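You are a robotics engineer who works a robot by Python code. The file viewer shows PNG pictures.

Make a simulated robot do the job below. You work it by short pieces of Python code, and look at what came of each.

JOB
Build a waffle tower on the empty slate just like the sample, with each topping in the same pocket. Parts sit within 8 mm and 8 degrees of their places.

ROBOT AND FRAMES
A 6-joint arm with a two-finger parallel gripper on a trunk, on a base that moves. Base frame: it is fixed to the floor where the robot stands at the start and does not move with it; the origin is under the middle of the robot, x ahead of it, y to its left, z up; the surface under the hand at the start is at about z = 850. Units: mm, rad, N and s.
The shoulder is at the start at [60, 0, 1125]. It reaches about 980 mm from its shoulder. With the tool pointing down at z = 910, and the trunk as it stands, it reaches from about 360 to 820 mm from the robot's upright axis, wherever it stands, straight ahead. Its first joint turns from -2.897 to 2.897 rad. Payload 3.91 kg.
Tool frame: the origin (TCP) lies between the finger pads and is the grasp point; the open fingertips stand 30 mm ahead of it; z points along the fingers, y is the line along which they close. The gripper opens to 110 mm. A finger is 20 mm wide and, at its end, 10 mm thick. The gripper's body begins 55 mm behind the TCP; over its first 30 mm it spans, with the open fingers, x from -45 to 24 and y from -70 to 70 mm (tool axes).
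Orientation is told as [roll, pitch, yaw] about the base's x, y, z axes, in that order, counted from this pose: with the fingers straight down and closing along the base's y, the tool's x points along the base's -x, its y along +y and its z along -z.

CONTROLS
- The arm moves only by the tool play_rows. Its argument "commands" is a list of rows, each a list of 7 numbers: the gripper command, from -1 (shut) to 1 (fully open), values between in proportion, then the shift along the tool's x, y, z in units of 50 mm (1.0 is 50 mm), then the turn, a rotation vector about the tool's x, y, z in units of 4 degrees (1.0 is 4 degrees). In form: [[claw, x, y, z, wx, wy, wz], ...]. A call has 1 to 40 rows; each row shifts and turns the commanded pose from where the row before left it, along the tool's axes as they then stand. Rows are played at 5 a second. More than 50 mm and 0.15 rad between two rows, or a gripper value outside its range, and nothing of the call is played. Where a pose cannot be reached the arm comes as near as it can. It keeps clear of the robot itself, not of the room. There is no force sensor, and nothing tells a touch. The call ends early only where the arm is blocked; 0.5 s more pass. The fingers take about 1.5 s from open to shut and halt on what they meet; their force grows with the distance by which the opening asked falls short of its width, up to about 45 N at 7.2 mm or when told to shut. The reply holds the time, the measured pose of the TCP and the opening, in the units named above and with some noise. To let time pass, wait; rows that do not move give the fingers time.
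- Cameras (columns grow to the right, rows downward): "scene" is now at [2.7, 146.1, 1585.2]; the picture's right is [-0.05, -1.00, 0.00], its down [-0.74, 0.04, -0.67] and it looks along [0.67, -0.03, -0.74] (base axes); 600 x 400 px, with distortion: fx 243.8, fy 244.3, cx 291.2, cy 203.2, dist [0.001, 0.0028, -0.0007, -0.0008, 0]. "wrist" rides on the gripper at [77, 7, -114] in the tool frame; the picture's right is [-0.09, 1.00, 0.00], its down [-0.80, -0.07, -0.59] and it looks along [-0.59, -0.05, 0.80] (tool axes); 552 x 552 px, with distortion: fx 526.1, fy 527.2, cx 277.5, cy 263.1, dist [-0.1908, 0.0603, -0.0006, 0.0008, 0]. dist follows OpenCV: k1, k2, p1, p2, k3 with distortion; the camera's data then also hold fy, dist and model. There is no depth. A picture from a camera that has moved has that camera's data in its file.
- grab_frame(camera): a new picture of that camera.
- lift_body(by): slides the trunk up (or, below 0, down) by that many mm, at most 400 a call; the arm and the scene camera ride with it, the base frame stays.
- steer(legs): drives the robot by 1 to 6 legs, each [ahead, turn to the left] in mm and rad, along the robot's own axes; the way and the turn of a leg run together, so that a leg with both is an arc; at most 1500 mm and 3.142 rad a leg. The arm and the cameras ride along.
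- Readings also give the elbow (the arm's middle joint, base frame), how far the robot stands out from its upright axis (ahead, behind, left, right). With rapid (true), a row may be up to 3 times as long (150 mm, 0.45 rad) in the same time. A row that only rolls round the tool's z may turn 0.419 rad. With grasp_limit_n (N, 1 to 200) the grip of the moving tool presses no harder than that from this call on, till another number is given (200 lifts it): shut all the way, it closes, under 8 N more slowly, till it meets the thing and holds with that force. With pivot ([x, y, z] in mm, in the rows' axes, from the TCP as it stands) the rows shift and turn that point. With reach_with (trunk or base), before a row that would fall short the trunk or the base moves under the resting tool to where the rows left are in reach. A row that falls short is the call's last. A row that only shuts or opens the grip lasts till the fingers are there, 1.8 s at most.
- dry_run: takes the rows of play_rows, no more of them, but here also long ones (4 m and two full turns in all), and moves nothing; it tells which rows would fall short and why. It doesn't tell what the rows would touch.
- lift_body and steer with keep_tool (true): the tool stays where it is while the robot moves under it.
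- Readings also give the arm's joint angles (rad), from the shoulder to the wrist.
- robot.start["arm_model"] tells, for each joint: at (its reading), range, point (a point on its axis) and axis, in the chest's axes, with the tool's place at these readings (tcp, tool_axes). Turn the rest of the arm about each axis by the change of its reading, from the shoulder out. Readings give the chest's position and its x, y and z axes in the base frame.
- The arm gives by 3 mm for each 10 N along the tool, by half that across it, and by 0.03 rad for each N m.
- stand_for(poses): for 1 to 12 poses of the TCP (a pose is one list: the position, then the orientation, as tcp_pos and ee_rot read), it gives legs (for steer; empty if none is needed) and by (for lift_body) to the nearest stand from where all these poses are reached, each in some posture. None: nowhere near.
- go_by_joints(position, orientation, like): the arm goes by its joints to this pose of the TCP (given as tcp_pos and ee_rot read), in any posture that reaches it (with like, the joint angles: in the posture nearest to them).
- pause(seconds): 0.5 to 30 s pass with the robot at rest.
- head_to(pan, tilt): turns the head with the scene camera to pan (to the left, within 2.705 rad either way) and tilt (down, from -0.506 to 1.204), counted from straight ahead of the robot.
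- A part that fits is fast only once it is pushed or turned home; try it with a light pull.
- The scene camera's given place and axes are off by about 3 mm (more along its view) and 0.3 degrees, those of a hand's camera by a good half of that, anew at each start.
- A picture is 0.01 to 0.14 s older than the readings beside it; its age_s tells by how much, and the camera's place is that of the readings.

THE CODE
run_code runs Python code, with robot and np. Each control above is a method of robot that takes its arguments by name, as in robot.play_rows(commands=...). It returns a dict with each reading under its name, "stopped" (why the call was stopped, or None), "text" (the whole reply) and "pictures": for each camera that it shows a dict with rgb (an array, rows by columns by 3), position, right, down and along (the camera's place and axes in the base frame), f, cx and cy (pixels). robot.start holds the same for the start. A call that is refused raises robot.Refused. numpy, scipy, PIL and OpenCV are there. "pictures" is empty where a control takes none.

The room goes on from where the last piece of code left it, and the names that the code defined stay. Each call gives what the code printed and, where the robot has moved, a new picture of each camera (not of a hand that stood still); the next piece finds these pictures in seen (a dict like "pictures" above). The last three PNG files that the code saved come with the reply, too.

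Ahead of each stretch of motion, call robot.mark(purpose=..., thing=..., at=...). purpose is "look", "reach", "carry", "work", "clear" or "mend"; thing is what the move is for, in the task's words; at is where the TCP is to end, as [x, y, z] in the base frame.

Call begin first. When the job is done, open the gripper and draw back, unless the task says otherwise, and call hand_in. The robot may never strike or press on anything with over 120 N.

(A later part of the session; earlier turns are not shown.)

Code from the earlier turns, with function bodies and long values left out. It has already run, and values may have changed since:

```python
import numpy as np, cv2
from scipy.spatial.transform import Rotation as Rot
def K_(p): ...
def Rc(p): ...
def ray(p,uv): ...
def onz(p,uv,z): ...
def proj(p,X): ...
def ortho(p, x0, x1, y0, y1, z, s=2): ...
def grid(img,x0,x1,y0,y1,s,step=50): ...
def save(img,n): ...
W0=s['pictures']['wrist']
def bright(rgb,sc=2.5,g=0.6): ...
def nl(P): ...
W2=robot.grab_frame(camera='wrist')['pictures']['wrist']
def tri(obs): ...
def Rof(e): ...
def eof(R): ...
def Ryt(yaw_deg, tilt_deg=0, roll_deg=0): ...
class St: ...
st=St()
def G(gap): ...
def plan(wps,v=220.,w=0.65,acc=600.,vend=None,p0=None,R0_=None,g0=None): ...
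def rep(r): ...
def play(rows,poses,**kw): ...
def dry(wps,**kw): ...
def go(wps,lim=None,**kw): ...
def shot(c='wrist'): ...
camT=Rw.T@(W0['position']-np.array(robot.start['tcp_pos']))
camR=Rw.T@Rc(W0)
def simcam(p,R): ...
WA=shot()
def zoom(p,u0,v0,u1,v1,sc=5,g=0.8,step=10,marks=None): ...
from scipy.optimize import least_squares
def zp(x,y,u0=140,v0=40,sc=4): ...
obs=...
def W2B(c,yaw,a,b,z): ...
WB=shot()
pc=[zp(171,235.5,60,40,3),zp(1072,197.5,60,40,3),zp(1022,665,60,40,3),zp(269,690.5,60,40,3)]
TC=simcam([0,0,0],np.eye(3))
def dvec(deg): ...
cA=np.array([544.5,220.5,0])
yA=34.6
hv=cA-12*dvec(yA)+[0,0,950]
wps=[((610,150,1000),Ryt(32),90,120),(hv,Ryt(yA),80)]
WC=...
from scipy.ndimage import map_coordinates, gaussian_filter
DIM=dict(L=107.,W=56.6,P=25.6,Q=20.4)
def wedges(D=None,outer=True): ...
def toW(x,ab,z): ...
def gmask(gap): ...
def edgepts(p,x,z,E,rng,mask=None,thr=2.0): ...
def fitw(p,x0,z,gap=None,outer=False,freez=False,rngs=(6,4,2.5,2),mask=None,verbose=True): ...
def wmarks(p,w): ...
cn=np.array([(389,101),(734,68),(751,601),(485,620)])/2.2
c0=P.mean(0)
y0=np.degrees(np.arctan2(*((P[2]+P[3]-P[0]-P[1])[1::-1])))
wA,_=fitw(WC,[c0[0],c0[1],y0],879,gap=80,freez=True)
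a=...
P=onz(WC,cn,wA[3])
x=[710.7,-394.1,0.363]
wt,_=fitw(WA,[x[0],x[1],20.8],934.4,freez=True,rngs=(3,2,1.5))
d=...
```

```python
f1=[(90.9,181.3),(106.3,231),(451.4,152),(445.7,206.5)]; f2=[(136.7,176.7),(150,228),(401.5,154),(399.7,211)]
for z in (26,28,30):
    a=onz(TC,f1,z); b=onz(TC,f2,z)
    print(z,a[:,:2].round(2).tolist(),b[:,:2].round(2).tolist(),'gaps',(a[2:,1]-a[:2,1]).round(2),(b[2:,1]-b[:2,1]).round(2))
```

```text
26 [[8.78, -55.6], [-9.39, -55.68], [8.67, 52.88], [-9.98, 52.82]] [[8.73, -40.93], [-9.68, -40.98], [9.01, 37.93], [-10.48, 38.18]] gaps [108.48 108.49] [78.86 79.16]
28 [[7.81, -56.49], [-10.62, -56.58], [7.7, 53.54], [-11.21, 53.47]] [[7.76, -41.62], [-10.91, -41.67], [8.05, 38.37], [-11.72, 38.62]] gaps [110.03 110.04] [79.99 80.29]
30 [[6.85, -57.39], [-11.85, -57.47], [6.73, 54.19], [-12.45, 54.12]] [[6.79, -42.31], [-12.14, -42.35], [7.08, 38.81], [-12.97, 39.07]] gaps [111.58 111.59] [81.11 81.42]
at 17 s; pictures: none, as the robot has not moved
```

```python
DEL=np.array([1.7,1.55,2.1])
def fix(p):
    q=dict(p); Rt=Rc(p)@camR.T; q['Rt']=Rt; q['tcp']=np.array(p['position'])-Rt@camT; q['raw']=np.array(p['position']); q['position']=q['raw']+Rt@DEL; return q
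def shot(c='wrist'):
    r=robot.grab_frame(camera=c); p=r['pictures'][c]
    if c=='wrist':
        p=fix(p); p['gap']=r.get('finger_gap',st.r['finger_gap'])
    return p
W0c,W2c,WAc,WBc,WCc=[fix(p) for p in (W0,W2,WA,WB,WC)]
TCc=dict(TC); TCc['position']=TC['position']+DEL
wA,_=fitw(WCc,wA[:3],874.3,gap=80,freez=True)
ZP=859.5
P=onz(WBc,pc,ZP); SC=P.mean(0); SY=23.32; print(SC)
def SP(a,b,z): return np.array([SC[0],SC[1],0])+a*dvec(SY)+b*dvec(SY+90)+[0,0,z]
GD=15.  # fingertips this far below the waffle top
pg=np.array([wA[0],wA[1],wA[3]-GD+30])
robot.mark(purpose="reach",thing="chocolate waffle for the bottom middle",at=pg.tolist())
go([(pg+[0,0,28],Ryt(wA[2]),70,15),(pg,None,None,0,90)])
def grip(gap,lim,n=1):
    rows=[[G(gap),0,0,0,0,0,0]]*n
    return play(rows,[(st.p,st.R,G(gap))]*n,grasp_limit_n=lim)
grip(0,14)
WD=shot(); save(zoom(WD,0,0,552,350,2.2,0.7),'a.png')
```

```text
fit [549.05 220.76] 34.49 z 874.33 n 96 inl 96 med 0.08
[ 905.67944951 -190.07740959  859.5       ]
t 17.8 tcp [546.2, 218.3, 909.5] rot [-0.003, -0.003, 0.6] gap 69.7 err [-2.9 -2.5 20.2] [-0.04 -0.24 -0.12] stopped stopped in row 4: the arm was blocked; the commanded pose is now the measured one q [-0.412, 0.471, 0.0, 2.412, -0.016, 0.257, 0.175] chest z 1124.9
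t: 17.8
tcp_pos: [546.2, 218.3, 909.5]
ee_rot: [-0.003, -0.003, 0.6]
finger_gap: 69.7
joint angles: [-0.412, 0.471, 0.0, 2.412, -0.016, 0.257, 0.175]
elbow: [448.9, 128.9, 1467.0]
joints allow a turn about the tool's z of: [2.793, -3.142]
trunk travel left (down, up): [-550.0, 60.0]
robot x, y, heading: [241.3, -40.1, 0.349]
stands out: [433.0, 260.0, 263.0, 263.0]
chest position: [237.1, -38.6, 1124.9]
chest axes: [[0.9402, 0.3405, 0.0001], [-0.3405, 0.9402, 0.0], [-0.0001, 0.0, 1.0]]
head pan, tilt: [-0.351, 0.869]
stopped in row 4: the arm was blocked; the commanded pose is now the measured one
Traceback (most recent call last):
  File "code17", line 19, in <module>
    go([(pg+[0,0,28],Ryt(wA[2]),70,15),(pg,None,None,0,90)])
    ~~^^^^^^^^^^^^^^^^^^^^^^^^^^^^^^^^^^^^^^^^^^^^^^^^^^^^^^
  File "code7", line 72, in go
    return play(rows,poses,**({} if lim is None else {'grasp_limit_n':lim}))
  File "code7", line 66, in play
    print(r['text']); st.p=np.array(r['tcp_pos'],float); st.R=Rof(r['ee_rot']); raise RuntimeError('stopped')
                                                                                ^^^^^^^^^^^^^^^^^^^^^^^^^^^^^
RuntimeError: stopped
at 18 s; pictures: scene, wrist
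```

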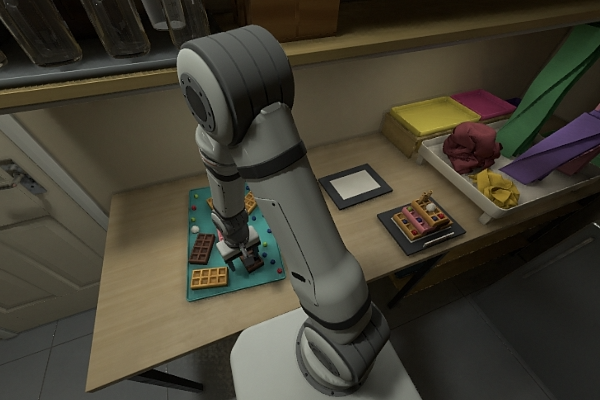

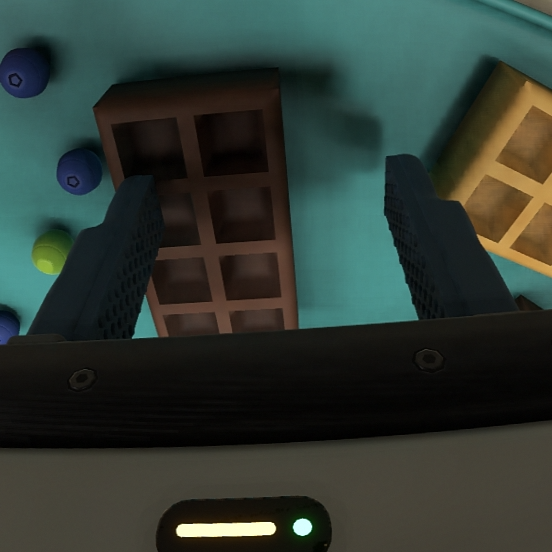

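```python
WD=shot(); SD=shot('scene')
print(WD['tcp'],WD['gap'],WD['age_s'])
rows,poses=plan([(pg+[0,0,28],Ryt(wA[2]),70,15),(pg,None,None,0,90)],p0=hv,R0_=Ryt(yA),g0=G(80))
for r_,p_ in zip(rows,poses): print(np.round(r_,3),p_[0].round(1))
save(zoom(WD,0,0,552,350,2.2,0.6,marks=wmarks(WD,wA)),'a.png')
save(zoom(SD,180,200,300,310,8,0.6),'b.png')
```

```text
[546.36692911 218.16290739 911.00614016] 69.7 0.029
[ 0.371 -0.097 -0.014  0.199  0.     0.     0.008] [539.  215.8 940. ]
[ 0.273 -0.189 -0.028  0.459  0.     0.     0.019] [547.6 220.  917.1]
[ 0.273 -0.032 -0.005  0.344  0.     0.     0.   ] [549.1 220.8 899.9]
[0.273 0.    0.    0.211 0.    0.    0.   ] [549.1 220.8 889.3]
at 18 s; pictures: a.png, b.png
```

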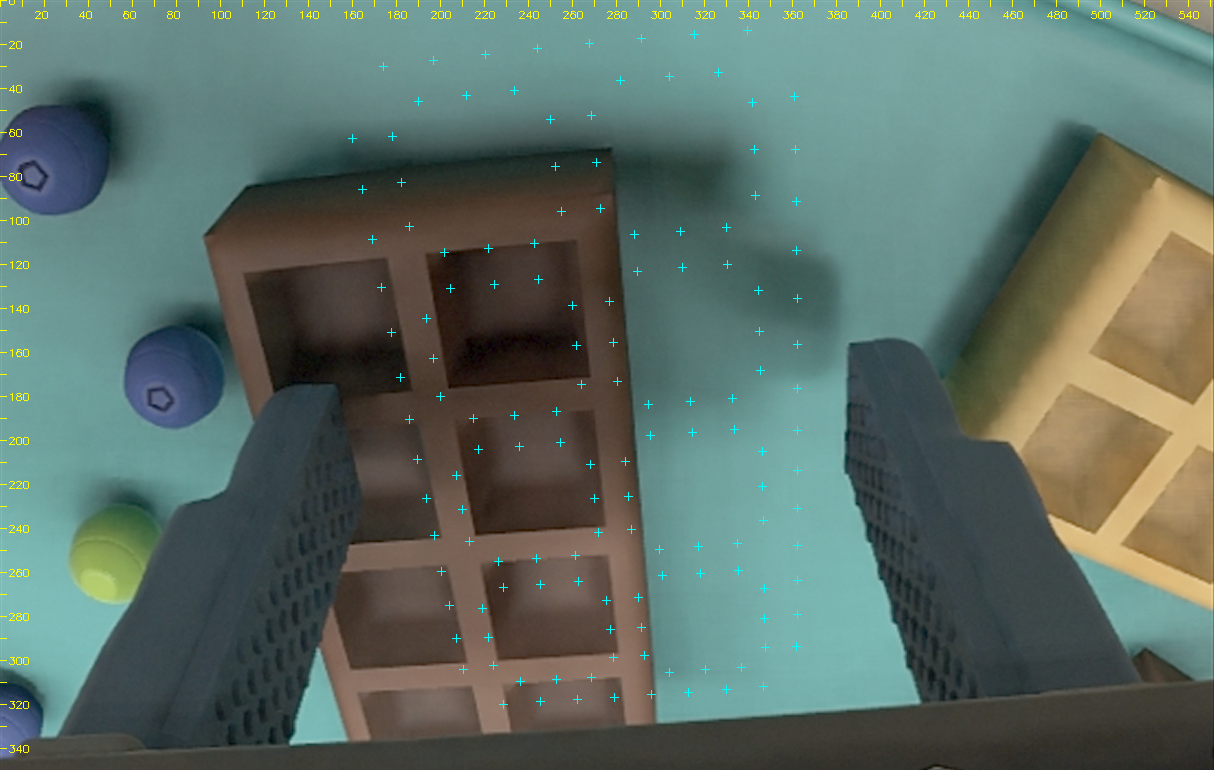

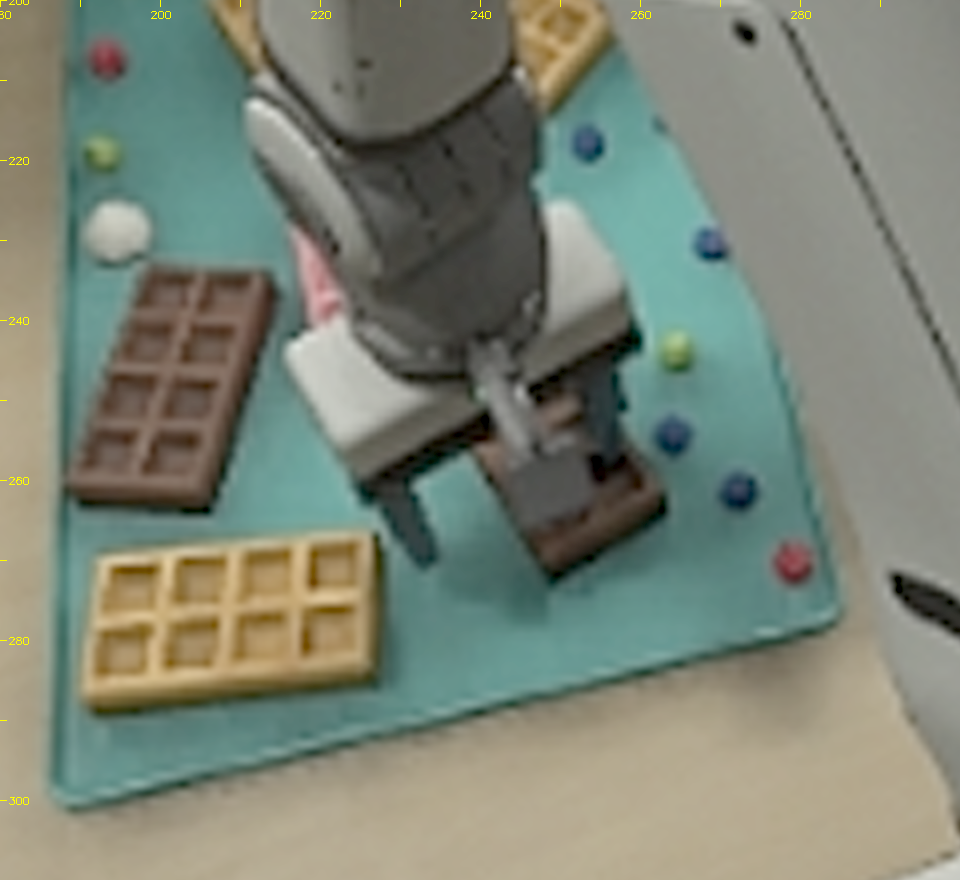

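```python
c=onz(WD,np.array([(205,238),(617,193)])/2.2,872); m=c.mean(0)+53.7*dvec(34.5); print(c,m)
wA2,_=fitw(WD,[m[0],m[1],34.5],874.3,gap=70,freez=True)
print('shift',(wA2-wA).round(1))
for nm,a,b in (('blue1',(150,171),(55,160)),('blue2',(244,349),(174,377)),('G1 pocket',(1050,228),(1171,232))):
    z=874.3 if 'G1' in nm else 857
    print(nm,onz(WCc,np.array([a])/2.2,z).round(1),onz(WD,np.array([b])/2.2,z).round(1))
print('grape',onz(WD,np.array([(116,553)])/2.2,858).round(1),onz(W2c,[(357,52.5)],858).round(1))
save(zoom(WD,0,0,552,350,2.2,0.6,marks=wmarks(WD,wA2)),'a.png')
```

```text
[[551.12106109 158.89979734 872.        ]
 [518.79733108 205.95078619 872.        ]] [579.21477242 212.84130669 872.        ]
fit [579.29 211.97] 33.99 z 875.11 n 70 inl 68 med 0.08
shift [30.2 -8.8 -0.5  0.8]
blue1 [[557.  132.1 857. ]] [[557.4 131.5 857. ]]
blue2 [[582.9 160.6 857. ]] [[583.7 159.6 857. ]]
G1 pocket [[482.9 274.1 874.3]] [[483.6 273.6 874.3]]
grape [[622.7 160.4 858. ]] [[620.2 162.2 858. ]]
at 18 s; pictures: a.png
```

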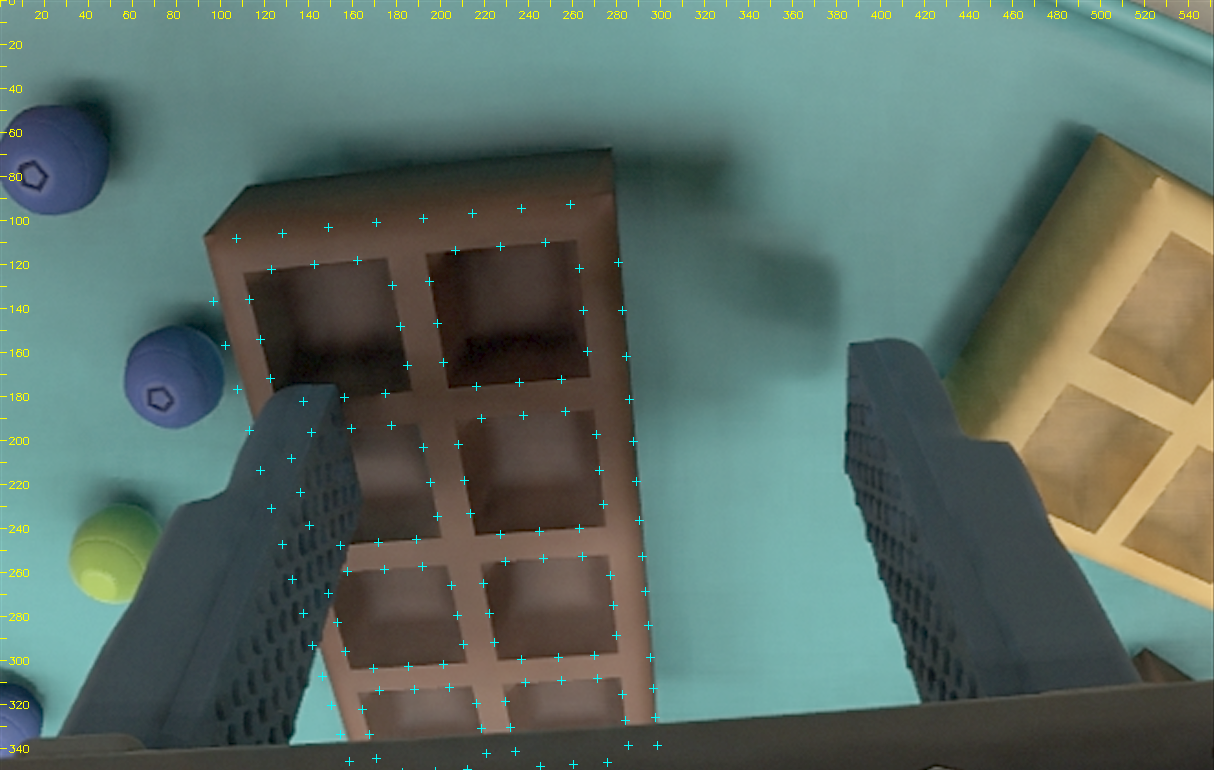

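```python
def grip(gap,lim,n=1):
    rows=[[G(gap),0,0,0,0,0,0]]*n
    return play(rows,[(st.p,st.R,G(gap))]*n,grasp_limit_n=lim)
st.g=G(70)
pg=np.array([wA2[0],wA2[1],874.7-GD+30])
robot.mark(purpose="mend",thing="chocolate waffle, which has shifted",at=pg.tolist())
go([(st.p+[8,-1,8],None,None,8),(pg+[0,0,26],Ryt(wA2[2]),None)],v=120)
WE=shot(); w3,_=fitw(WE,wA2[:3],874.7,gap=70,freez=True)
if np.linalg.norm(w3[:2]-wA2[:2])<2.5:
    pg[:2]=w3[:2]
    go([(pg,None,None)],v=80)
    grip(0,14)
WF=shot(); save(zoom(WF,0,0,552,350,2.2,0.7),'a.png')
```

```text
t 18.9 tcp [579.2, 213.5, 916.2] rot [0.002, 0.006, 0.591] gap 69.7 err [-0.1  1.5  0.5] [-0.1   0.35 -0.13] stopped None q [-0.332, 0.482, 0.0, 2.347, 0.012, 0.318, 0.077] chest z 1125.0
fit [577.7  212.84] 34.01 z 876.19 n 96 inl 95 med 0.07
t 19.8 tcp [579.2, 213.7, 890.8] rot [0.0, 0.006, 0.591] gap 69.7 err [1.5 0.9 1.1] [-0.19  0.29 -0.13] stopped None q [-0.337, 0.55, 0.0, 2.347, 0.01, 0.248, 0.082] chest z 1125.0
t 21.3 tcp [579.2, 214.1, 890.7] rot [0.002, 0.006, 0.591] gap 55.0 err [1.5 1.3 1. ] [-0.1   0.35 -0.13] stopped None q [-0.337, 0.552, 0.0, 2.347, 0.012, 0.248, 0.08] chest z 1125.0
at 21 s; pictures: scene, wrist, a.png
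```

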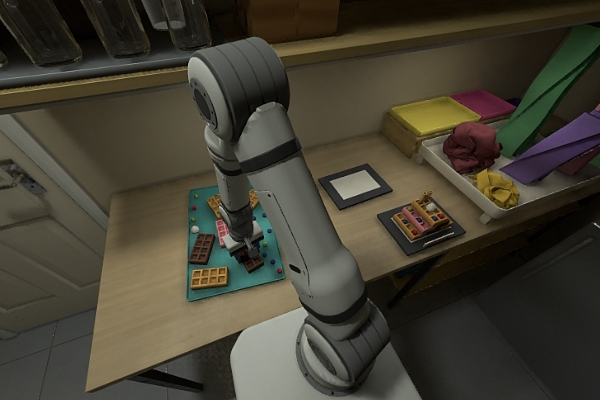

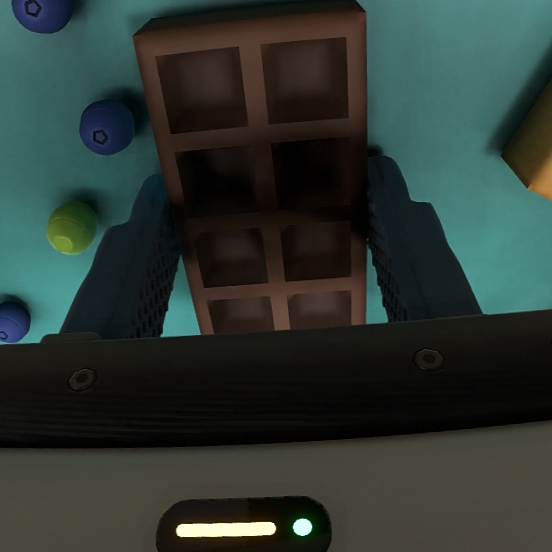

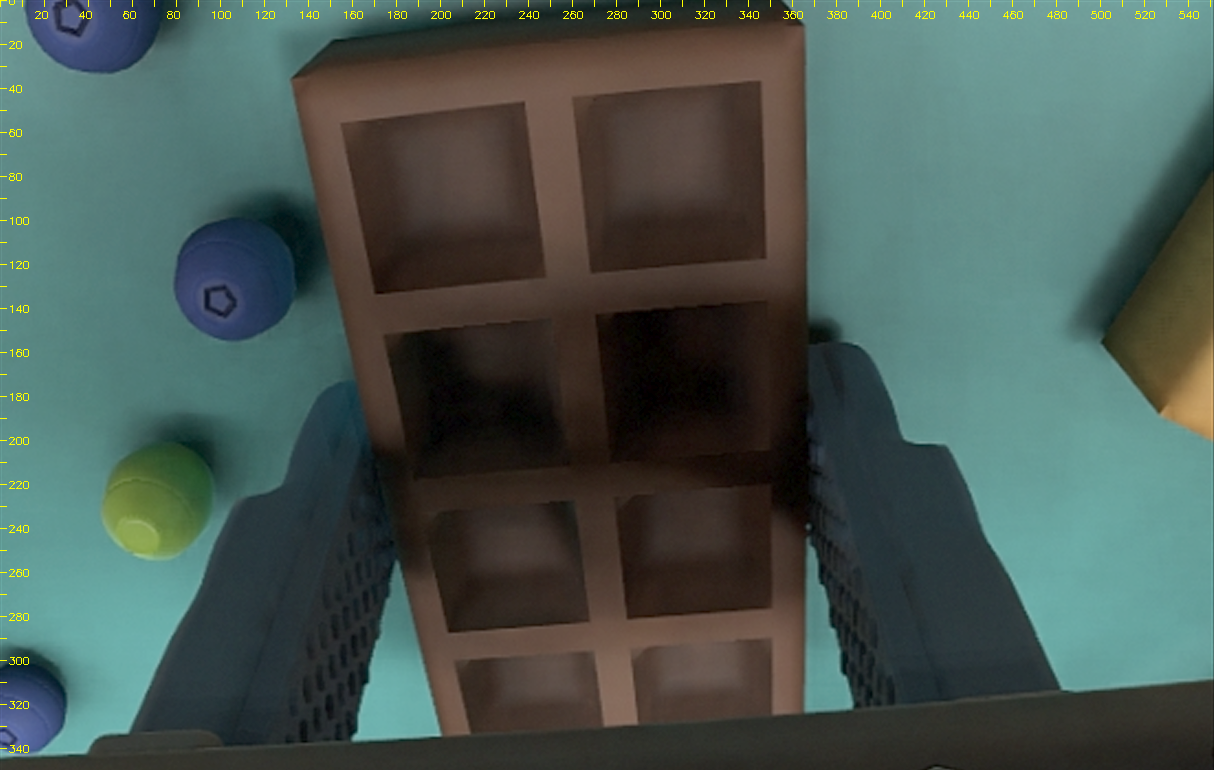

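```python
def handview(p):
    q=dict(p); R=Ryt(0); M=R@camR; q['position']=R@(camT+DEL); q['right'],q['down'],q['along']=M.T; return q
w4,_=fitw(WF,w3[:3],875.5,gap=55,freez=True); print(WF['tcp'])
h,_=fitw(handview(WF),[0,0,0],-15.5,gap=55,freez=True)
LOG=[('A',WCc,wA),('A2',WD,wA2),('A2',WE,w3),('A2',WF,w4)]
H=25.3
def place_pose(h,a,b,ztop,flip=0):
    # h: waffle pose in the upright hand frame; returns tcp and yaw
    yaw=SY+flip-h[2]
    c=SP(a,b,0); p=c-h[0]*dvec(yaw)-h[1]*dvec(yaw+90); p[2]=ztop-h[3]
    return p,yaw
pp,yw=place_pose(h,0,0,ZP+H); print(pp,yw)
robot.mark(purpose="carry",thing="chocolate waffle to the bottom middle",at=pp.tolist())
go([(st.p+[0,0,75],None,None,45),(pp+[-20,0,70],Ryt(yw),None,50),(pp+[0,0,12],None,None,0,150)])
WG=shot(); h2,_=fitw(handview(WG),h[:3],h[3],gap=55,freez=True)
w5,_=fitw(WG,[SC[0],SC[1],SY],ZP+H+12,gap=55,freez=True)
def paperpts(z=None):
    z=ZP if z is None else z
    return [SP(a*56.8,b*89.3,z) for a in(-1,1) for b in(-1,1)]+[SP(-56.8,b,z) for b in np.linspace(-80,80,9)]+[SP(a,s_*89.3,z) for a in np.linspace(-50,50,6) for s_ in(-1,1)]
save(zoom(WG,0,0,552,350,2.2,0.7,marks=proj(WG,paperpts())),'a.png')
```

```text
fit [577.3  213.54] 34.06 z 875.96 n 80 inl 79 med 0.12
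[576.99429997 213.67156967 891.48582745]
fit [ 0.15 -0.26] 0.13 z -15.21 n 80 inl 79 med 0.16
[ 905.44119291 -189.89790968  900.00889908] 23.18823500542016
t 25.3 tcp [905.9, -187.2, 912.8] rot [0.0, 0.008, 0.405] gap 54.9 err [0.5 2.7 0.8] [-0.18  0.42  0.02] stopped None q [0.616, 0.909, 0.0, 1.408, -0.007, 0.831, -0.67] chest z 1125.0
fit [ 0.22 -0.29] 0.11 z -15.29 n 80 inl 76 med 0.17
fit [ 905.61 -188.41] 23.33 z 896.36 n 80 inl 77 med 0.16
at 25 s; pictures: scene, wrist, a.png
```

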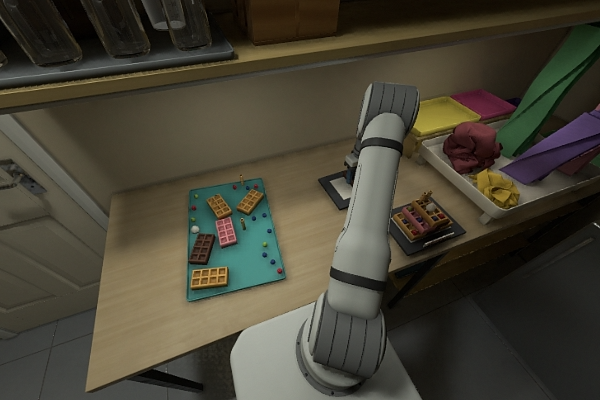

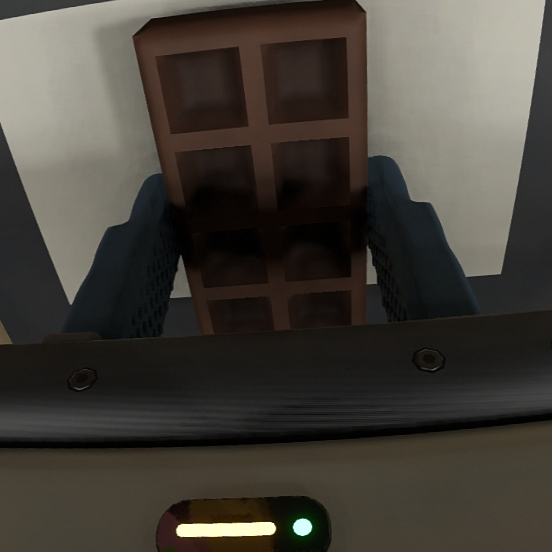

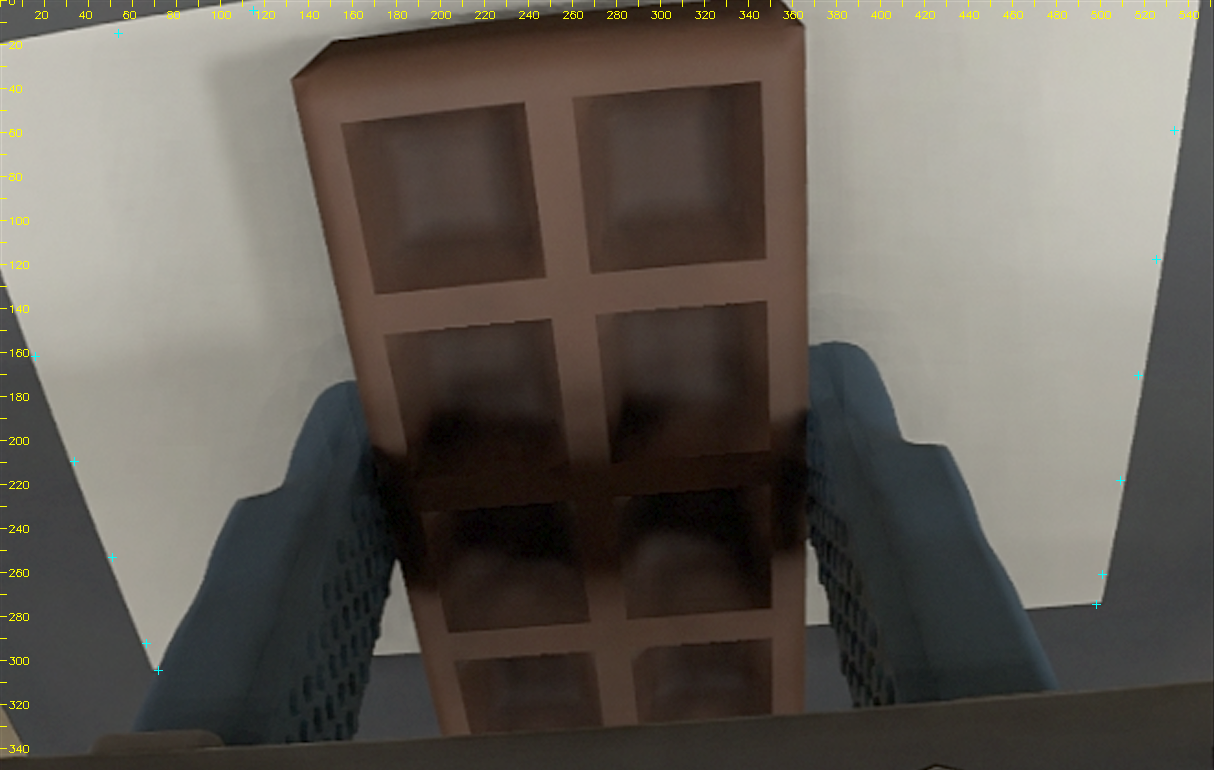

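```python
print('cmd',st.p.round(2),np.round(eof(st.R),4))
for i in range(3):
    r=robot.grab_frame(camera='wrist'); p=fix(r['pictures']['wrist'])
    print(r.get('t'),r.get('tcp_pos'),r.get('ee_rot'),p['tcp'].round(2),np.round(eof(p['Rt']),4))
print(r['text'])
for nm,p in (('WA',WAc),('WB',WBc),('WC',WCc),('WD',WD),('WE',WE),('WF',WF),('WG',WG)): print(nm,p['tcp'].round(1),np.round(eof(p['Rt']),4))
```

```text
cmd [ 905.44 -189.9   912.01] [0.     0.     0.4047]
None None None [ 905.23 -188.19  912.07] [-0.0024  0.0119  0.4044]
None None None [ 905.23 -188.19  912.07] [-0.0024  0.0119  0.4044]
None None None [ 905.23 -188.19  912.07] [-0.0024  0.0119  0.4044]
taken
WA [ 666.7 -419.3 1076.1] [-0.0033  0.0733  0.4343]
WB [ 824.2 -218.5 1043.7] [-0.0025  0.0038  0.4534]
WC [532.8 213.5 950.8] [-0.0056  0.0027  0.6008]
WD [546.4 218.2 911. ] [-0.0052  0.0011  0.5993]
WE [578.9 212.7 917.7] [4.000e-04 8.700e-03 5.903e-01]
WF [577.  213.7 891.5] [-0.      0.0087  0.5918]
WG [ 905.2 -188.2  912.1] [-0.0024  0.0119  0.4044]
at 25 s; pictures: none, as the robot has not moved
```

```python
# refine the camera's mount from all readings so far
RD=[(W0,[413.2,6.6,1096.3],[-0.001,0.002,0]),(W2,[626.1,107.3,1095.4],[-0.001,-0.003,0.353]),(WA,[668.1,-419.5,1076.8],[-0.001,0.069,0.434]),(WB,[824.3,-219.2,1043.8],[-0.002,0.001,0.452]),(WC,[533.7,214.4,950.2],[-0.002,-0.003,0.6]),(WE,[579.2,213.5,916.2],[0.002,0.006,0.591]),(WF,[579.2,214.1,890.7],[0.002,0.006,0.591]),(WG,[905.9,-187.2,912.8],[0,0.008,0.405])]
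Rm=Rot.from_matrix([Rof(e).T@Rc(p) for p,t,e in RD]).mean().as_matrix()
Ts=np.array([Rof(e).T@(p.get('raw',p['position'])-t) for p,t,e in RD]); print(Ts.round(1),Ts.mean(0),Ts.std(0))
camR=Rm; camT=Ts.mean(0); TC=simcam([0,0,0],np.eye(3))
zz=28.
for _ in range(3):
    a=onz(TC,f1,zz); b=onz(TC,f2,zz); sc_=((a[2:,1]-a[:2,1]).mean()+(b[2:,1]-b[:2,1]).mean())/(109.9+79.9); zz=camT[2]+(zz-camT[2])/sc_
m=np.vstack([a,b]).mean(0); DEL=np.array([-m[0],-m[1],30-zz]); print('DEL',DEL)
def fix(p):
    q=dict(p); raw=np.array(p.get('raw',p['position'])); Rt=Rc(p)@camR.T; q['Rt']=Rt; q['tcp']=raw-Rt@camT; q['raw']=raw; q['position']=raw+Rt@DEL; return q
WG=fix(WG); WBc=fix(WB); WAc=fix(WA); WCc=fix(WC); W2c=fix(W2); W0c=fix(W0)
P=onz(WBc,pc,860); print(P.mean(0),[round(np.linalg.norm(P[i]-P[(i+1)%4]),1) for i in range(4)])
PL,PW=113.6,178.6
EP=np.array([(s_*PL/2,t*PW,1,0,0) for s_ in(-1,1) for t in np.linspace(-.48,.48,30)]+[(t*PL,s_*PW/2,0,1,0) for s_ in(-1,1) for t in np.linspace(-.48,.48,20)])
def fitE(p,x0,E,m=None,freez=True,rngs=(6,3,2),thr=4):
    x=np.array([x0[0],x0[1],np.radians(x0[2]),x0[3]],float); z=x[3]
    for rg in rngs:
        k,uv,N=edgepts(p,x,x[3],E,rg,m,thr)
        f=lambda y:((proj(p,toW(y,E[k,:2],y[3] if freez else z))-uv)*N).sum(1)
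        o=least_squares(f,x if freez else x[:3],loss='cauchy',f_scale=0.6); x[:len(o.x)]=o.x
    res=f(x); print('fitE',x[:2].round(2),round(np.degrees(x[2]),2),'z',round(x[3],2),'n',len(k),'inl',(abs(res)<0.8).sum())
    return np.array([x[0],x[1],np.degrees(x[2]),x[3]])
def boxmask(p,w,h=25.3,grow=1.5,L=107.4,W=56.2):
    m=np.ones((552,552),np.uint8); ab=np.array([(a*(L/2+grow),b*(W/2+grow)) for a in(-1,1) for b in(-1,1)]); x=[w[0],w[1],np.radians(w[2])]
    cv2.fillConvexPoly(m,cv2.convexHull(proj(p,np.vstack([toW(x,ab,w[3]),toW(x,ab,w[3]-h)])).astype(np.int32)),0); return m
pB=fitE(WBc,[SC[0],SC[1],SY,860],EP,gmask(110))
w5,_=fitw(WG,w5[:3],w5[3],gap=55,freez=True)
pG=fitE(WG,pB,EP,gmask(55)*boxmask(WG,w5))
print('waffle - paper',(w5-pG).round(2))
```

```text
[[  76.5    7.2 -114. ]
 [  77.6    8.2 -115. ]
 [  77.1    8.2 -113.5]
 [  76.     7.8 -114. ]
 [  77.1    7.3 -114.9]
 [  76.9    6.9 -115.6]
 [  78.3    8.2 -114.9]
 [  77.1    6.9 -113.5]] [  77.07487392    7.60176999 -114.43435691] [0.63245185 0.55724525 0.75122796]
DEL [0.50400904 1.40091731 2.55215989]
[ 906.32308692 -189.85655254  860.        ] [np.float64(177.9), np.float64(113.2), np.float64(178.0), np.float64(113.3)]
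fitE [ 906.82 -189.79] 23.31 z 858.87 n 100 inl 100
fit [ 906.77 -188.07] 23.33 z 895.9 n 81 inl 78 med 0.16
fitE [ 905.37 -190.11] 23.14 z 860.71 n 35 inl 35
waffle - paper [ 1.4   2.04  0.19 35.19]
at 25 s; pictures: none, as the robot has not moved
```

```python
SC=np.array([906.1,-190.0,860.0]); SY=23.25; ZP=860.0
pt=st.p+[-1.4,-2.0,-10.6]
robot.mark(purpose="carry",thing="chocolate waffle to the bottom middle",at=pt.tolist())
go([(pt,None,None)],v=50)
WH=shot(); w6,_=fitw(WH,w5[:3],885,gap=55,freez=True); pH=fitE(WH,pG,EP,gmask(55)*boxmask(WH,w6)); print('waffle - paper',(w6-pH).round(2))
fitw(handview(WH),h[:3],h[3],gap=55,freez=True);fitw(handview(WG),h[:3],h[3],gap=55,freez=True)
if (w6-pH)[3]<26.8:
    robot.mark(purpose="clear",thing="chocolate waffle",at=(pt+[0,0,50]).tolist())
    grip(70,14)
    go([(pt+[0,0,25],None,None,10),(pt+[-12,-3,55],None,95)])
    WI=shot(); w7,_=fitw(WI,w6[:3],w6[3],gap=95,freez=True); pI=fitE(WI,pH,EP,gmask(95)*boxmask(WI,w7)); print('waffle - paper',(w7-pI).round(2))
```

```text
t 26.1 tcp [905.0, -190.9, 901.2] rot [0.0, 0.007, 0.405] gap 54.9 err [ 1.   1.  -0.2] [-0.16  0.37  0.02] stopped None q [0.621, 0.923, 0.0, 1.412, -0.005, 0.812, -0.674] chest z 1125.0
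fit [ 904.91 -190.22] 23.25 z 886.27 n 81 inl 78 med 0.12
fitE [ 905.1  -189.97] 23.15 z 861.3 n 31 inl 31
waffle - paper [-0.19 -0.26  0.1  24.97]
fit [ 0.47 -0.27] 0.12 z -15.43 n 80 inl 78 med 0.17
fit [ 0.54 -0.26] 0.13 z -15.59 n 81 inl 78 med 0.15
t 26.9 tcp [902.6, -190.5, 901.3] rot [0.0, 0.007, 0.405] gap 69.8 err [-1.4  1.4 -0.1] [-0.16  0.37  0.02] stopped None q [0.621, 0.923, 0.0, 1.415, -0.005, 0.808, -0.675] chest z 1124.9
t 28.1 tcp [892.3, -193.4, 955.5] rot [0.0, 0.007, 0.405] gap 94.7 err [ 0.3  1.5 -0.9] [-0.16  0.37  0.02] stopped None q [0.632, 0.817, 0.0, 1.454, -0.005, 0.876, -0.684] chest z 1124.9
fit [ 905.32 -190.43] 23.22 z 884.96 n 96 inl 94 med 0.05
fitE [ 905.59 -189.96] 23.16 z 860.64 n 55 inl 55
waffle - paper [-0.27 -0.47  0.06 24.33]
at 28 s; pictures: scene, wrist
```

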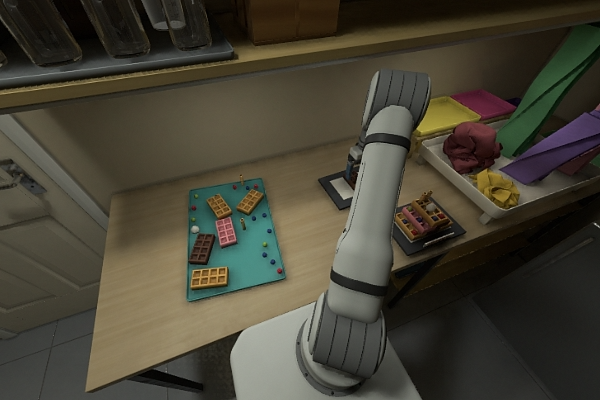

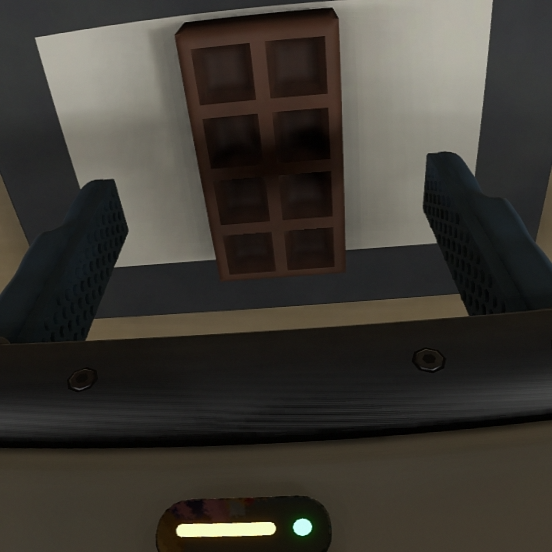

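```python
M1=w7.copy()
WDc=fix(WD)
pk=onz(WCc,np.array([(1050,228),(1140,276),(1078,366),(988,325)])/2.2,875); print(pk.round(1))
ax=pk[1]-pk[0]; yG=np.degrees(np.arctan2(ax[1],ax[0])); c=pk.mean(0)+1.5*25.6*dvec(yG)+12.8*dvec(yG-90); print(c,yG)
G1,_=fitw(WCc,[c[0],c[1],yG],875,gap=80)
ZT=875.3
pg=np.array([G1[0],G1[1],ZT+30+9]); yh=G1[2]-90
wps=[((640,200,1000),Ryt(10),110,120),(pg+[0,0,45],Ryt(yh),None,30),(pg,None,None,0,150)]
d=dry(wps+[(pg+[0,0,-25],None,None)])
if 'every row' in d['text']:
    robot.mark(purpose="reach",thing="golden waffle for the bottom right",at=(pg+[0,0,-24]).tolist())
    go(wps)
    WJ=shot(); g1,_=fitw(WJ,G1[:3],ZT,gap=110,freez=True); print(WJ['tcp'])
    hj,_=fitw(handview(WJ),[0,0,90],-39,gap=110,freez=True)
    save(zoom(WJ,0,0,552,350,2.2,0.7,marks=wmarks(WJ,g1)),'a.png')
```

```text
[[483.9 274.  875. ]
 [481.9 294.  875. ]
 [501.2 296.  875. ]
 [503.8 276.2 875. ]]
[501.49702238 324.55001146 875.        ] 95.86990825020015
fit [501.32 324.32] 96.35 z 875.0 n 29 inl 29 med 0.16
20 every row is in reach
t 32.0 tcp [503.9, 325.1, 914.7] rot [-0.001, 0.001, 0.107] gap 109.9 err [2.6 0.8 0.4] [-0.06  0.05 -0.21] stopped None q [-0.675, 0.529, 0.0, 2.246, 0.002, 0.368, 0.913] chest z 1125.0
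fit [501.98 325.05] 96.4 z 874.54 n 72 inl 57 med 0.15
[503.09700906 323.48356692 914.73807355]
fit [-0.85  1.76] 90.08 z -40.1 n 71 inl 56 med 0.13
at 32 s; pictures: scene, wrist, a.png
```

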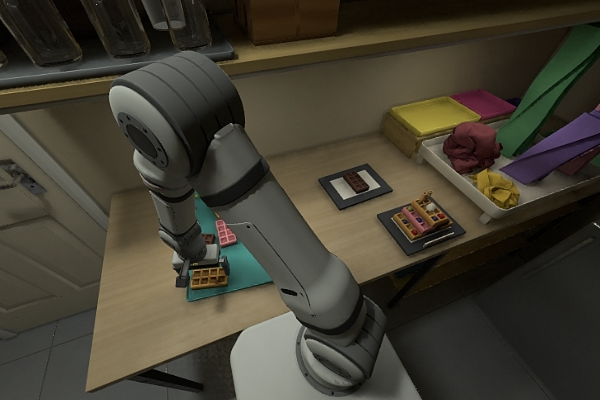

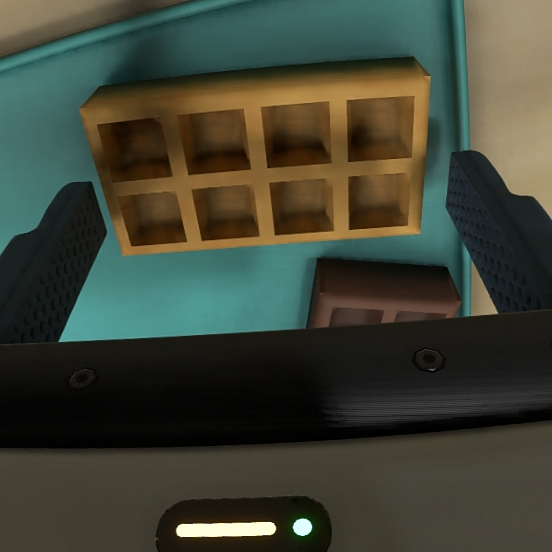

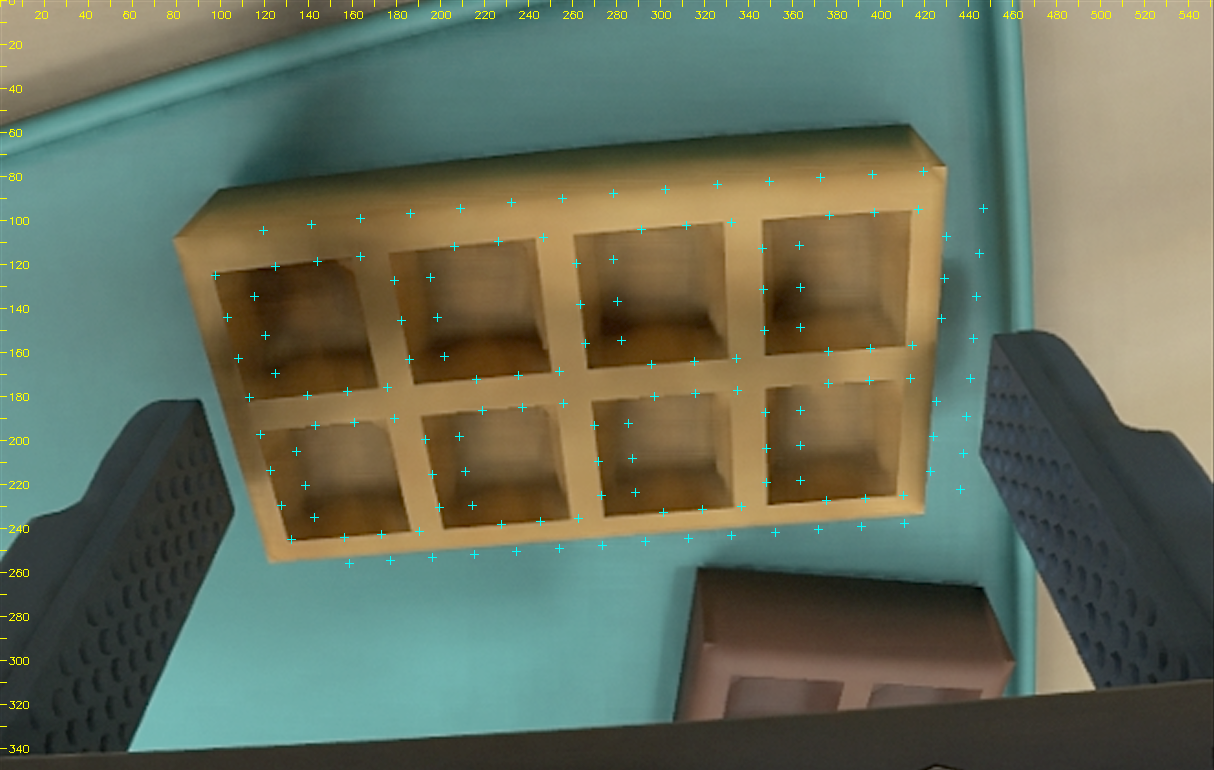

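```python
def fitm(p,x0,z,gap=None,mask=None,span=5.2,freez=True):
    best=None; E=wedges(outer=False)
    for da in(0,-span,span):
        for db in(0,-span,span):
            c=np.array([x0[0],x0[1],0])+da*dvec(x0[2])+db*dvec(x0[2]+90)
            try: w,(k,uv,N)=fitw(p,[c[0],c[1],x0[2]],z,gap=gap,mask=mask,freez=freez,verbose=False,rngs=(8,5,3,2))
            except Exception as e: continue
            res=((proj(p,toW([w[0],w[1],np.radians(w[2])],E[k,:2],w[3]))-uv)*N).sum(1); n=(abs(res)<0.6).sum()
            if best is None or n>best[0]: best=(n,w,len(k),np.median(abs(res)))
    print('fitm',best[1].round(2),'inl',best[0],'of',best[2],'med',round(best[3],2)); return best[1]
g1=fitm(WJ,G1[:3],ZT,110); HJ=handview(WJ); hj=fitm(HJ,[0,-3,90],-39,110)
print('corners',onz(HJ,np.array([(174,239),(946,166),(924,514),(270,563)])/2.2,hj[3]-2.3).round(2))
save(zoom(WJ,0,0,552,350,2.2,0.7,marks=wmarks(WJ,g1)),'a.png')
```

```text
fitm [502.35 319.87  96.38 874.95] inl 95 of 95 med 0.09
fitm [ -1.03  -3.41  90.07 -39.76] inl 95 of 95 med 0.08
corners [[-28.84 -57.1  -42.06]
 [-29.16  50.29 -42.06]
 [ 27.37  50.48 -42.06]
 [ 27.59 -57.17 -42.06]]
at 32 s; pictures: a.png
```

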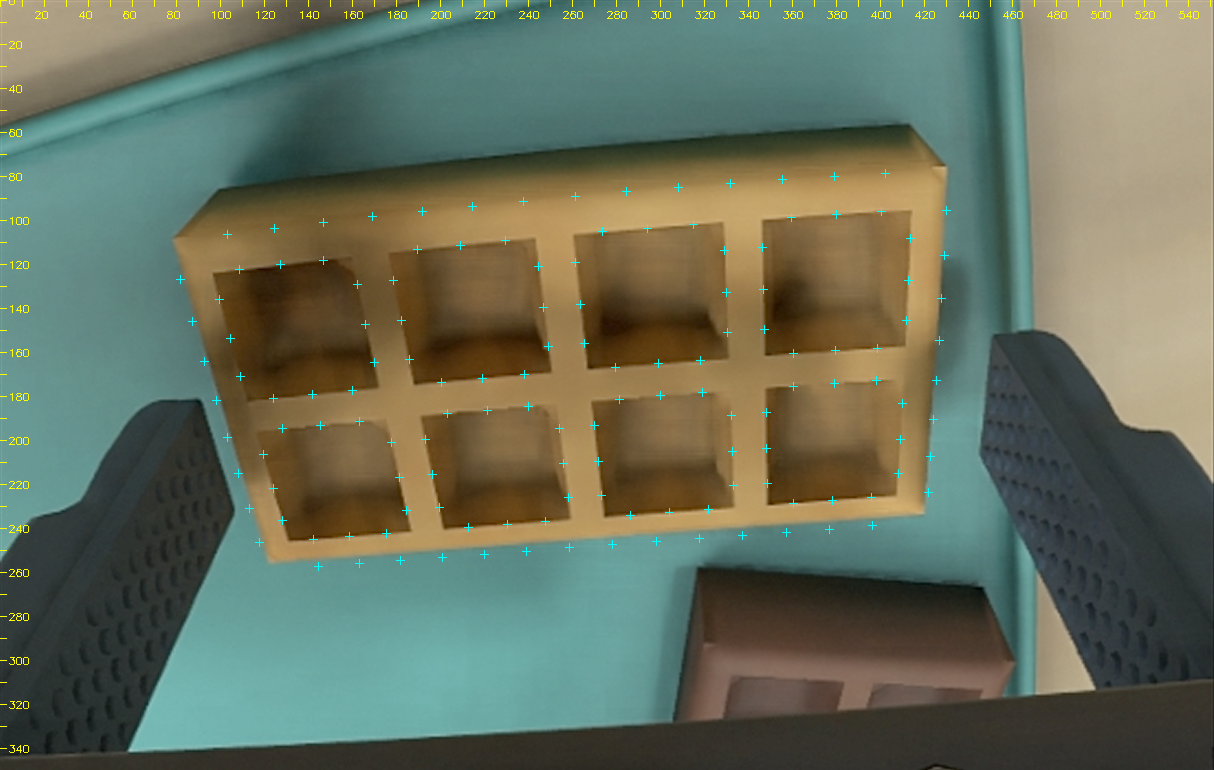

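```python
def yaw_now(): return np.degrees(eof(st.R)[2])
def rel(p,w):  # world offset from the picture's TCP to a fitted point
    return np.array([w[0],w[1],w[3]])-p['tcp']
def lengrasp(p,w,depth=15.,gapv=110):
    yh=yaw_now(); dy=((w[2]-90-np.degrees(eof(p['Rt'])[2]))+90)%180-90
    t=st.p+rel(p,w)+[0,0,32.0]
    go([(t+[0,0,2.5],Ryt(yh+dy),None,2),(t,None,None)],v=50)
    for it in range(3):
        q=shot(); hq=fitm(handview(q),[0,0,90],-32,gapv)
        print('hand offset',hq.round(2))
        if abs(hq[1])<0.6 and abs(hq[0])<4 and abs(hq[2]-90)<1.2: break
        if abs(hq[1])>6 or abs(hq[0])>6 or it==2: raise RuntimeError('waffle not where expected')
        go([(st.p+hq[1]*dvec(yaw_now()+90),None,None)],v=30)
    t=st.p+0.7*hq[1]*dvec(yaw_now()+90)+[0,0,hq[3]+30-depth]
    go([(t,None,None)],v=45)
    q=shot(); hq=fitm(handview(q),[0,0,90],depth-30,gapv)
    if abs(hq[3]-(depth-30))>2.5 or abs(hq[0])>5 or abs(hq[1])>2: raise RuntimeError('not down')
    grip(0,14)
    q=shot(); return q,fitm(handview(q),[0,0,90],depth-30,107)
WK,hk=lengrasp(WJ,g1)
```

```text
t 32.9 tcp [502.0, 321.7, 906.8] rot [0.001, 0.001, 0.107] gap 109.9 err [1.4 1.  0.3] [ 0.05  0.06 -0.33] stopped None q [-0.674, 0.541, 0.0, 2.258, 0.005, 0.344, 0.909] chest z 1125.0
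fitm [  0.56  -0.21  90.07 -32.72] inl 92 of 94 med 0.09
hand offset [  0.56  -0.21  90.07 -32.72]
t 33.9 tcp [501.5, 321.8, 890.3] rot [-0.001, 0.003, 0.107] gap 109.9 err [0.9 1.2 1.5] [-0.08  0.16 -0.33] stopped None q [-0.674, 0.586, 0.0, 2.255, 0.005, 0.304, 0.908] chest z 1125.0
fitm [  0.37  -0.23  90.06 -14.55] inl 88 of 90 med 0.09
t 34.8 tcp [501.6, 321.9, 890.1] rot [-0.001, 0.003, 0.107] gap 104.9 err [1.  1.3 1.3] [-0.08  0.16 -0.33] stopped None q [-0.674, 0.588, 0.0, 2.253, 0.005, 0.304, 0.908] chest z 1125.0
fitm [  0.29  -0.28  90.06 -14.36] inl 87 of 89 med 0.08
at 35 s; pictures: scene, wrist
```

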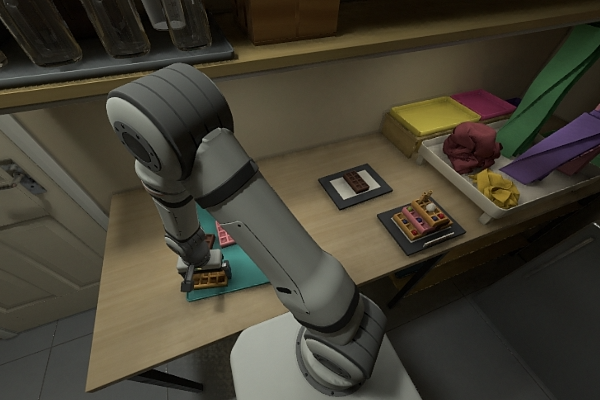

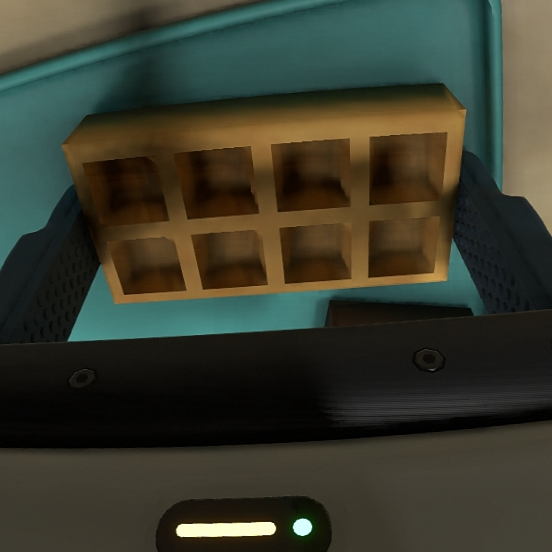

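```python
H=24.8; SPC=58.0
pp,yw=place_pose(hk,0,-SPC,ZP+0.6+H); print(pp,yw)
robot.mark(purpose="carry",thing="golden waffle to the bottom right",at=pp.tolist())
go([(st.p+[0,0,85],None,None,50),(pp+[-10,5,80],Ryt(yw),None,45),(pp+[0,0,31],None,None,0,150)])
def heldfit(q,h,gap):
    hh=fitm(handview(q),h[:3],h[3],gap,span=0); R=q['Rt']@Ryt(0).T
    c=q['tcp']+R@np.array([hh[0],hh[1],hh[3]]); return np.array([c[0],c[1],hh[2]+np.degrees(eof(q['Rt'])[2]),c[2]]),hh
WL=shot(); held,hk=heldfit(WL,hk,105); print('held',held.round(2))
mk=boxmask(WL,held)
ref=fitm(WL,M1[:3],M1[3],105,mask=mk,span=0,freez=False)
ref2=fitm(WL,M1[:3],M1[3],105,mask=mk,span=0,freez=True)
pL=fitE(WL,pI,EP,gmask(105)*mk*boxmask(WL,M1),freez=False)
save(zoom(WL,0,0,552,350,2.2,0.6,marks=np.vstack([wmarks(WL,ref),proj(WL,paperpts(860.6))])),'a.png')
```

```text
[ 929.14119885 -242.91125145  899.75803891] -66.81031438163109
t 39.4 tcp [927.9, -241.6, 932.2] rot [-0.006, -0.002, -1.165] gap 104.9 err [-1.2  1.3  1.4] [-0.24  0.27  0.06] stopped None q [0.686, 0.967, 0.0, 1.225, -0.007, 0.951, 0.831] chest z 1125.0
fitm [  0.32  -0.3   90.07 -14.35] inl 90 of 90 med 0.1
held [ 926.83 -242.97   23.3   916.65]
fitm [ 904.82 -191.19   23.26  884.96] inl 21 of 32 med 0.22
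fitm [ 904.82 -191.17   23.25  885.04] inl 20 of 30 med 0.21
Traceback (most recent call last):
  File "code28", line 13, in <module>
    pL=fitE(WL,pI,EP,gmask(105)*mk*boxmask(WL,M1),freez=False)
  File "code23", line 22, in fitE
    o=least_squares(f,x if freez else x[:3],loss='cauchy',f_scale=0.6); x[:len(o.x)]=o.x
  File "code23", line 21, in <lambda>
    f=lambda y:((proj(p,toW(y,E[k,:2],y[3] if freez else z))-uv)*N).sum(1)
                              ~^^^^^^
IndexError: arrays used as indices must be of integer (or boolean) type
at 39 s; pictures: scene, wrist
```

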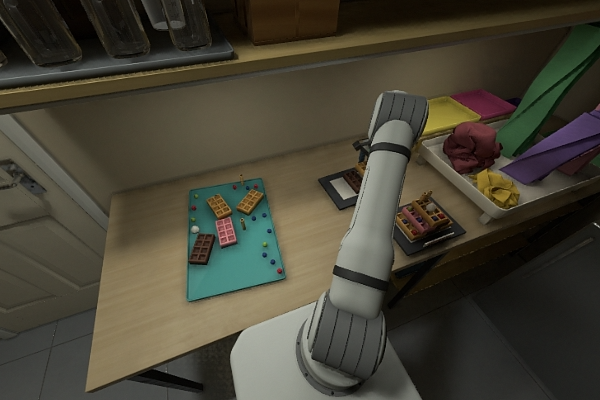

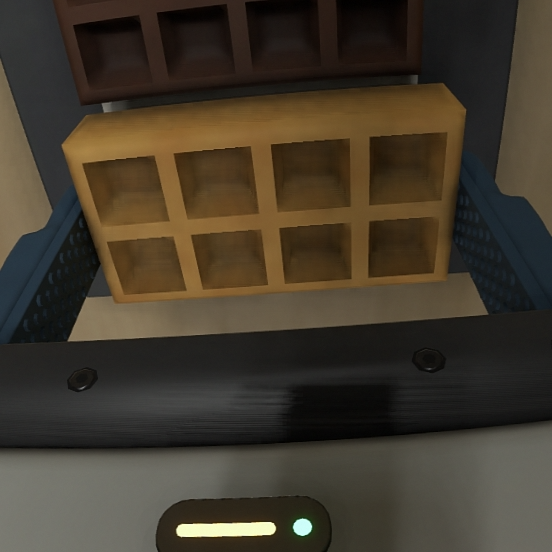

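```python
def ab(P,ref): d=np.atleast_2d(P)[:,:2]-ref[:2]; return np.c_[d@dvec(ref[2])[:2],d@dvec(ref[2]+90)[:2]]
print('choc corners in its frame',ab(onz(WL,[(81,106),(424,72)],ref[3]-2.3),ref).round(2),' held',ab(held[:3],ref).round(2))
save(zoom(WL,0,0,552,350,2.2,0.5,marks=wmarks(WL,ref)),'a.png')
def setdown(held,tgt,press=0.6):
    d=np.array([tgt[0]-held[0],tgt[1]-held[1],tgt[3]-held[3]-press]); dy=(tgt[2]-held[2]+90)%180-90
    print('delta',d.round(2),round(dy,2))
    if np.linalg.norm(d[:2])>7 or abs(dy)>4: raise RuntimeError('large correction')
    t=st.p+d
    go([(st.p+[d[0],d[1],-2],Ryt(yaw_now()+dy),None,2),(t,None,None)],v=60)
def tgtw(ref,a,b,dz=0):
    c=np.array([ref[0],ref[1],0])+a*dvec(ref[2])+b*dvec(ref[2]+90); return np.array([c[0],c[1],ref[2],ref[3]+dz])
if abs(ab(onz(WL,[(81,106),(424,72)],ref[3]-2.3),ref)[:,1].mean()+28.1)<0.8:
    setdown(held,tgtw(ref,0,-SPC))
    WM=shot(); held2,hk=heldfit(WM,hk,105); refb=fitm(WM,ref[:3],ref[3],105,mask=boxmask(WM,held2),span=0)
    print('held vs ref',ab(held2[:3],refb).round(2),round(held2[3]-refb[3],2))
```

```text
choc corners in its frame [[-59.14 -28.48]
 [ 49.8  -27.59]]  held [[ -0.23 -56.26]]
delta [  0.9   -1.51 -32.29] -0.04
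t 40.5 tcp [928.9, -244.6, 900.4] rot [-0.004, -0.004, -1.165] gap 104.9 err [-1.1 -0.2  1.9] [-0.3   0.12  0.1 ] stopped None q [0.688, 1.014, 0.0, 1.22, -0.005, 0.906, 0.827] chest z 1125.0
fitm [  0.45  -0.32  90.05 -14.42] inl 90 of 90 med 0.11
fitm [ 906.6  -190.92   23.11  883.11] inl 19 of 26 med 0.24
held vs ref [[ -0.49 -57.75]] 2.78
at 41 s; pictures: scene, wrist, a.png
```

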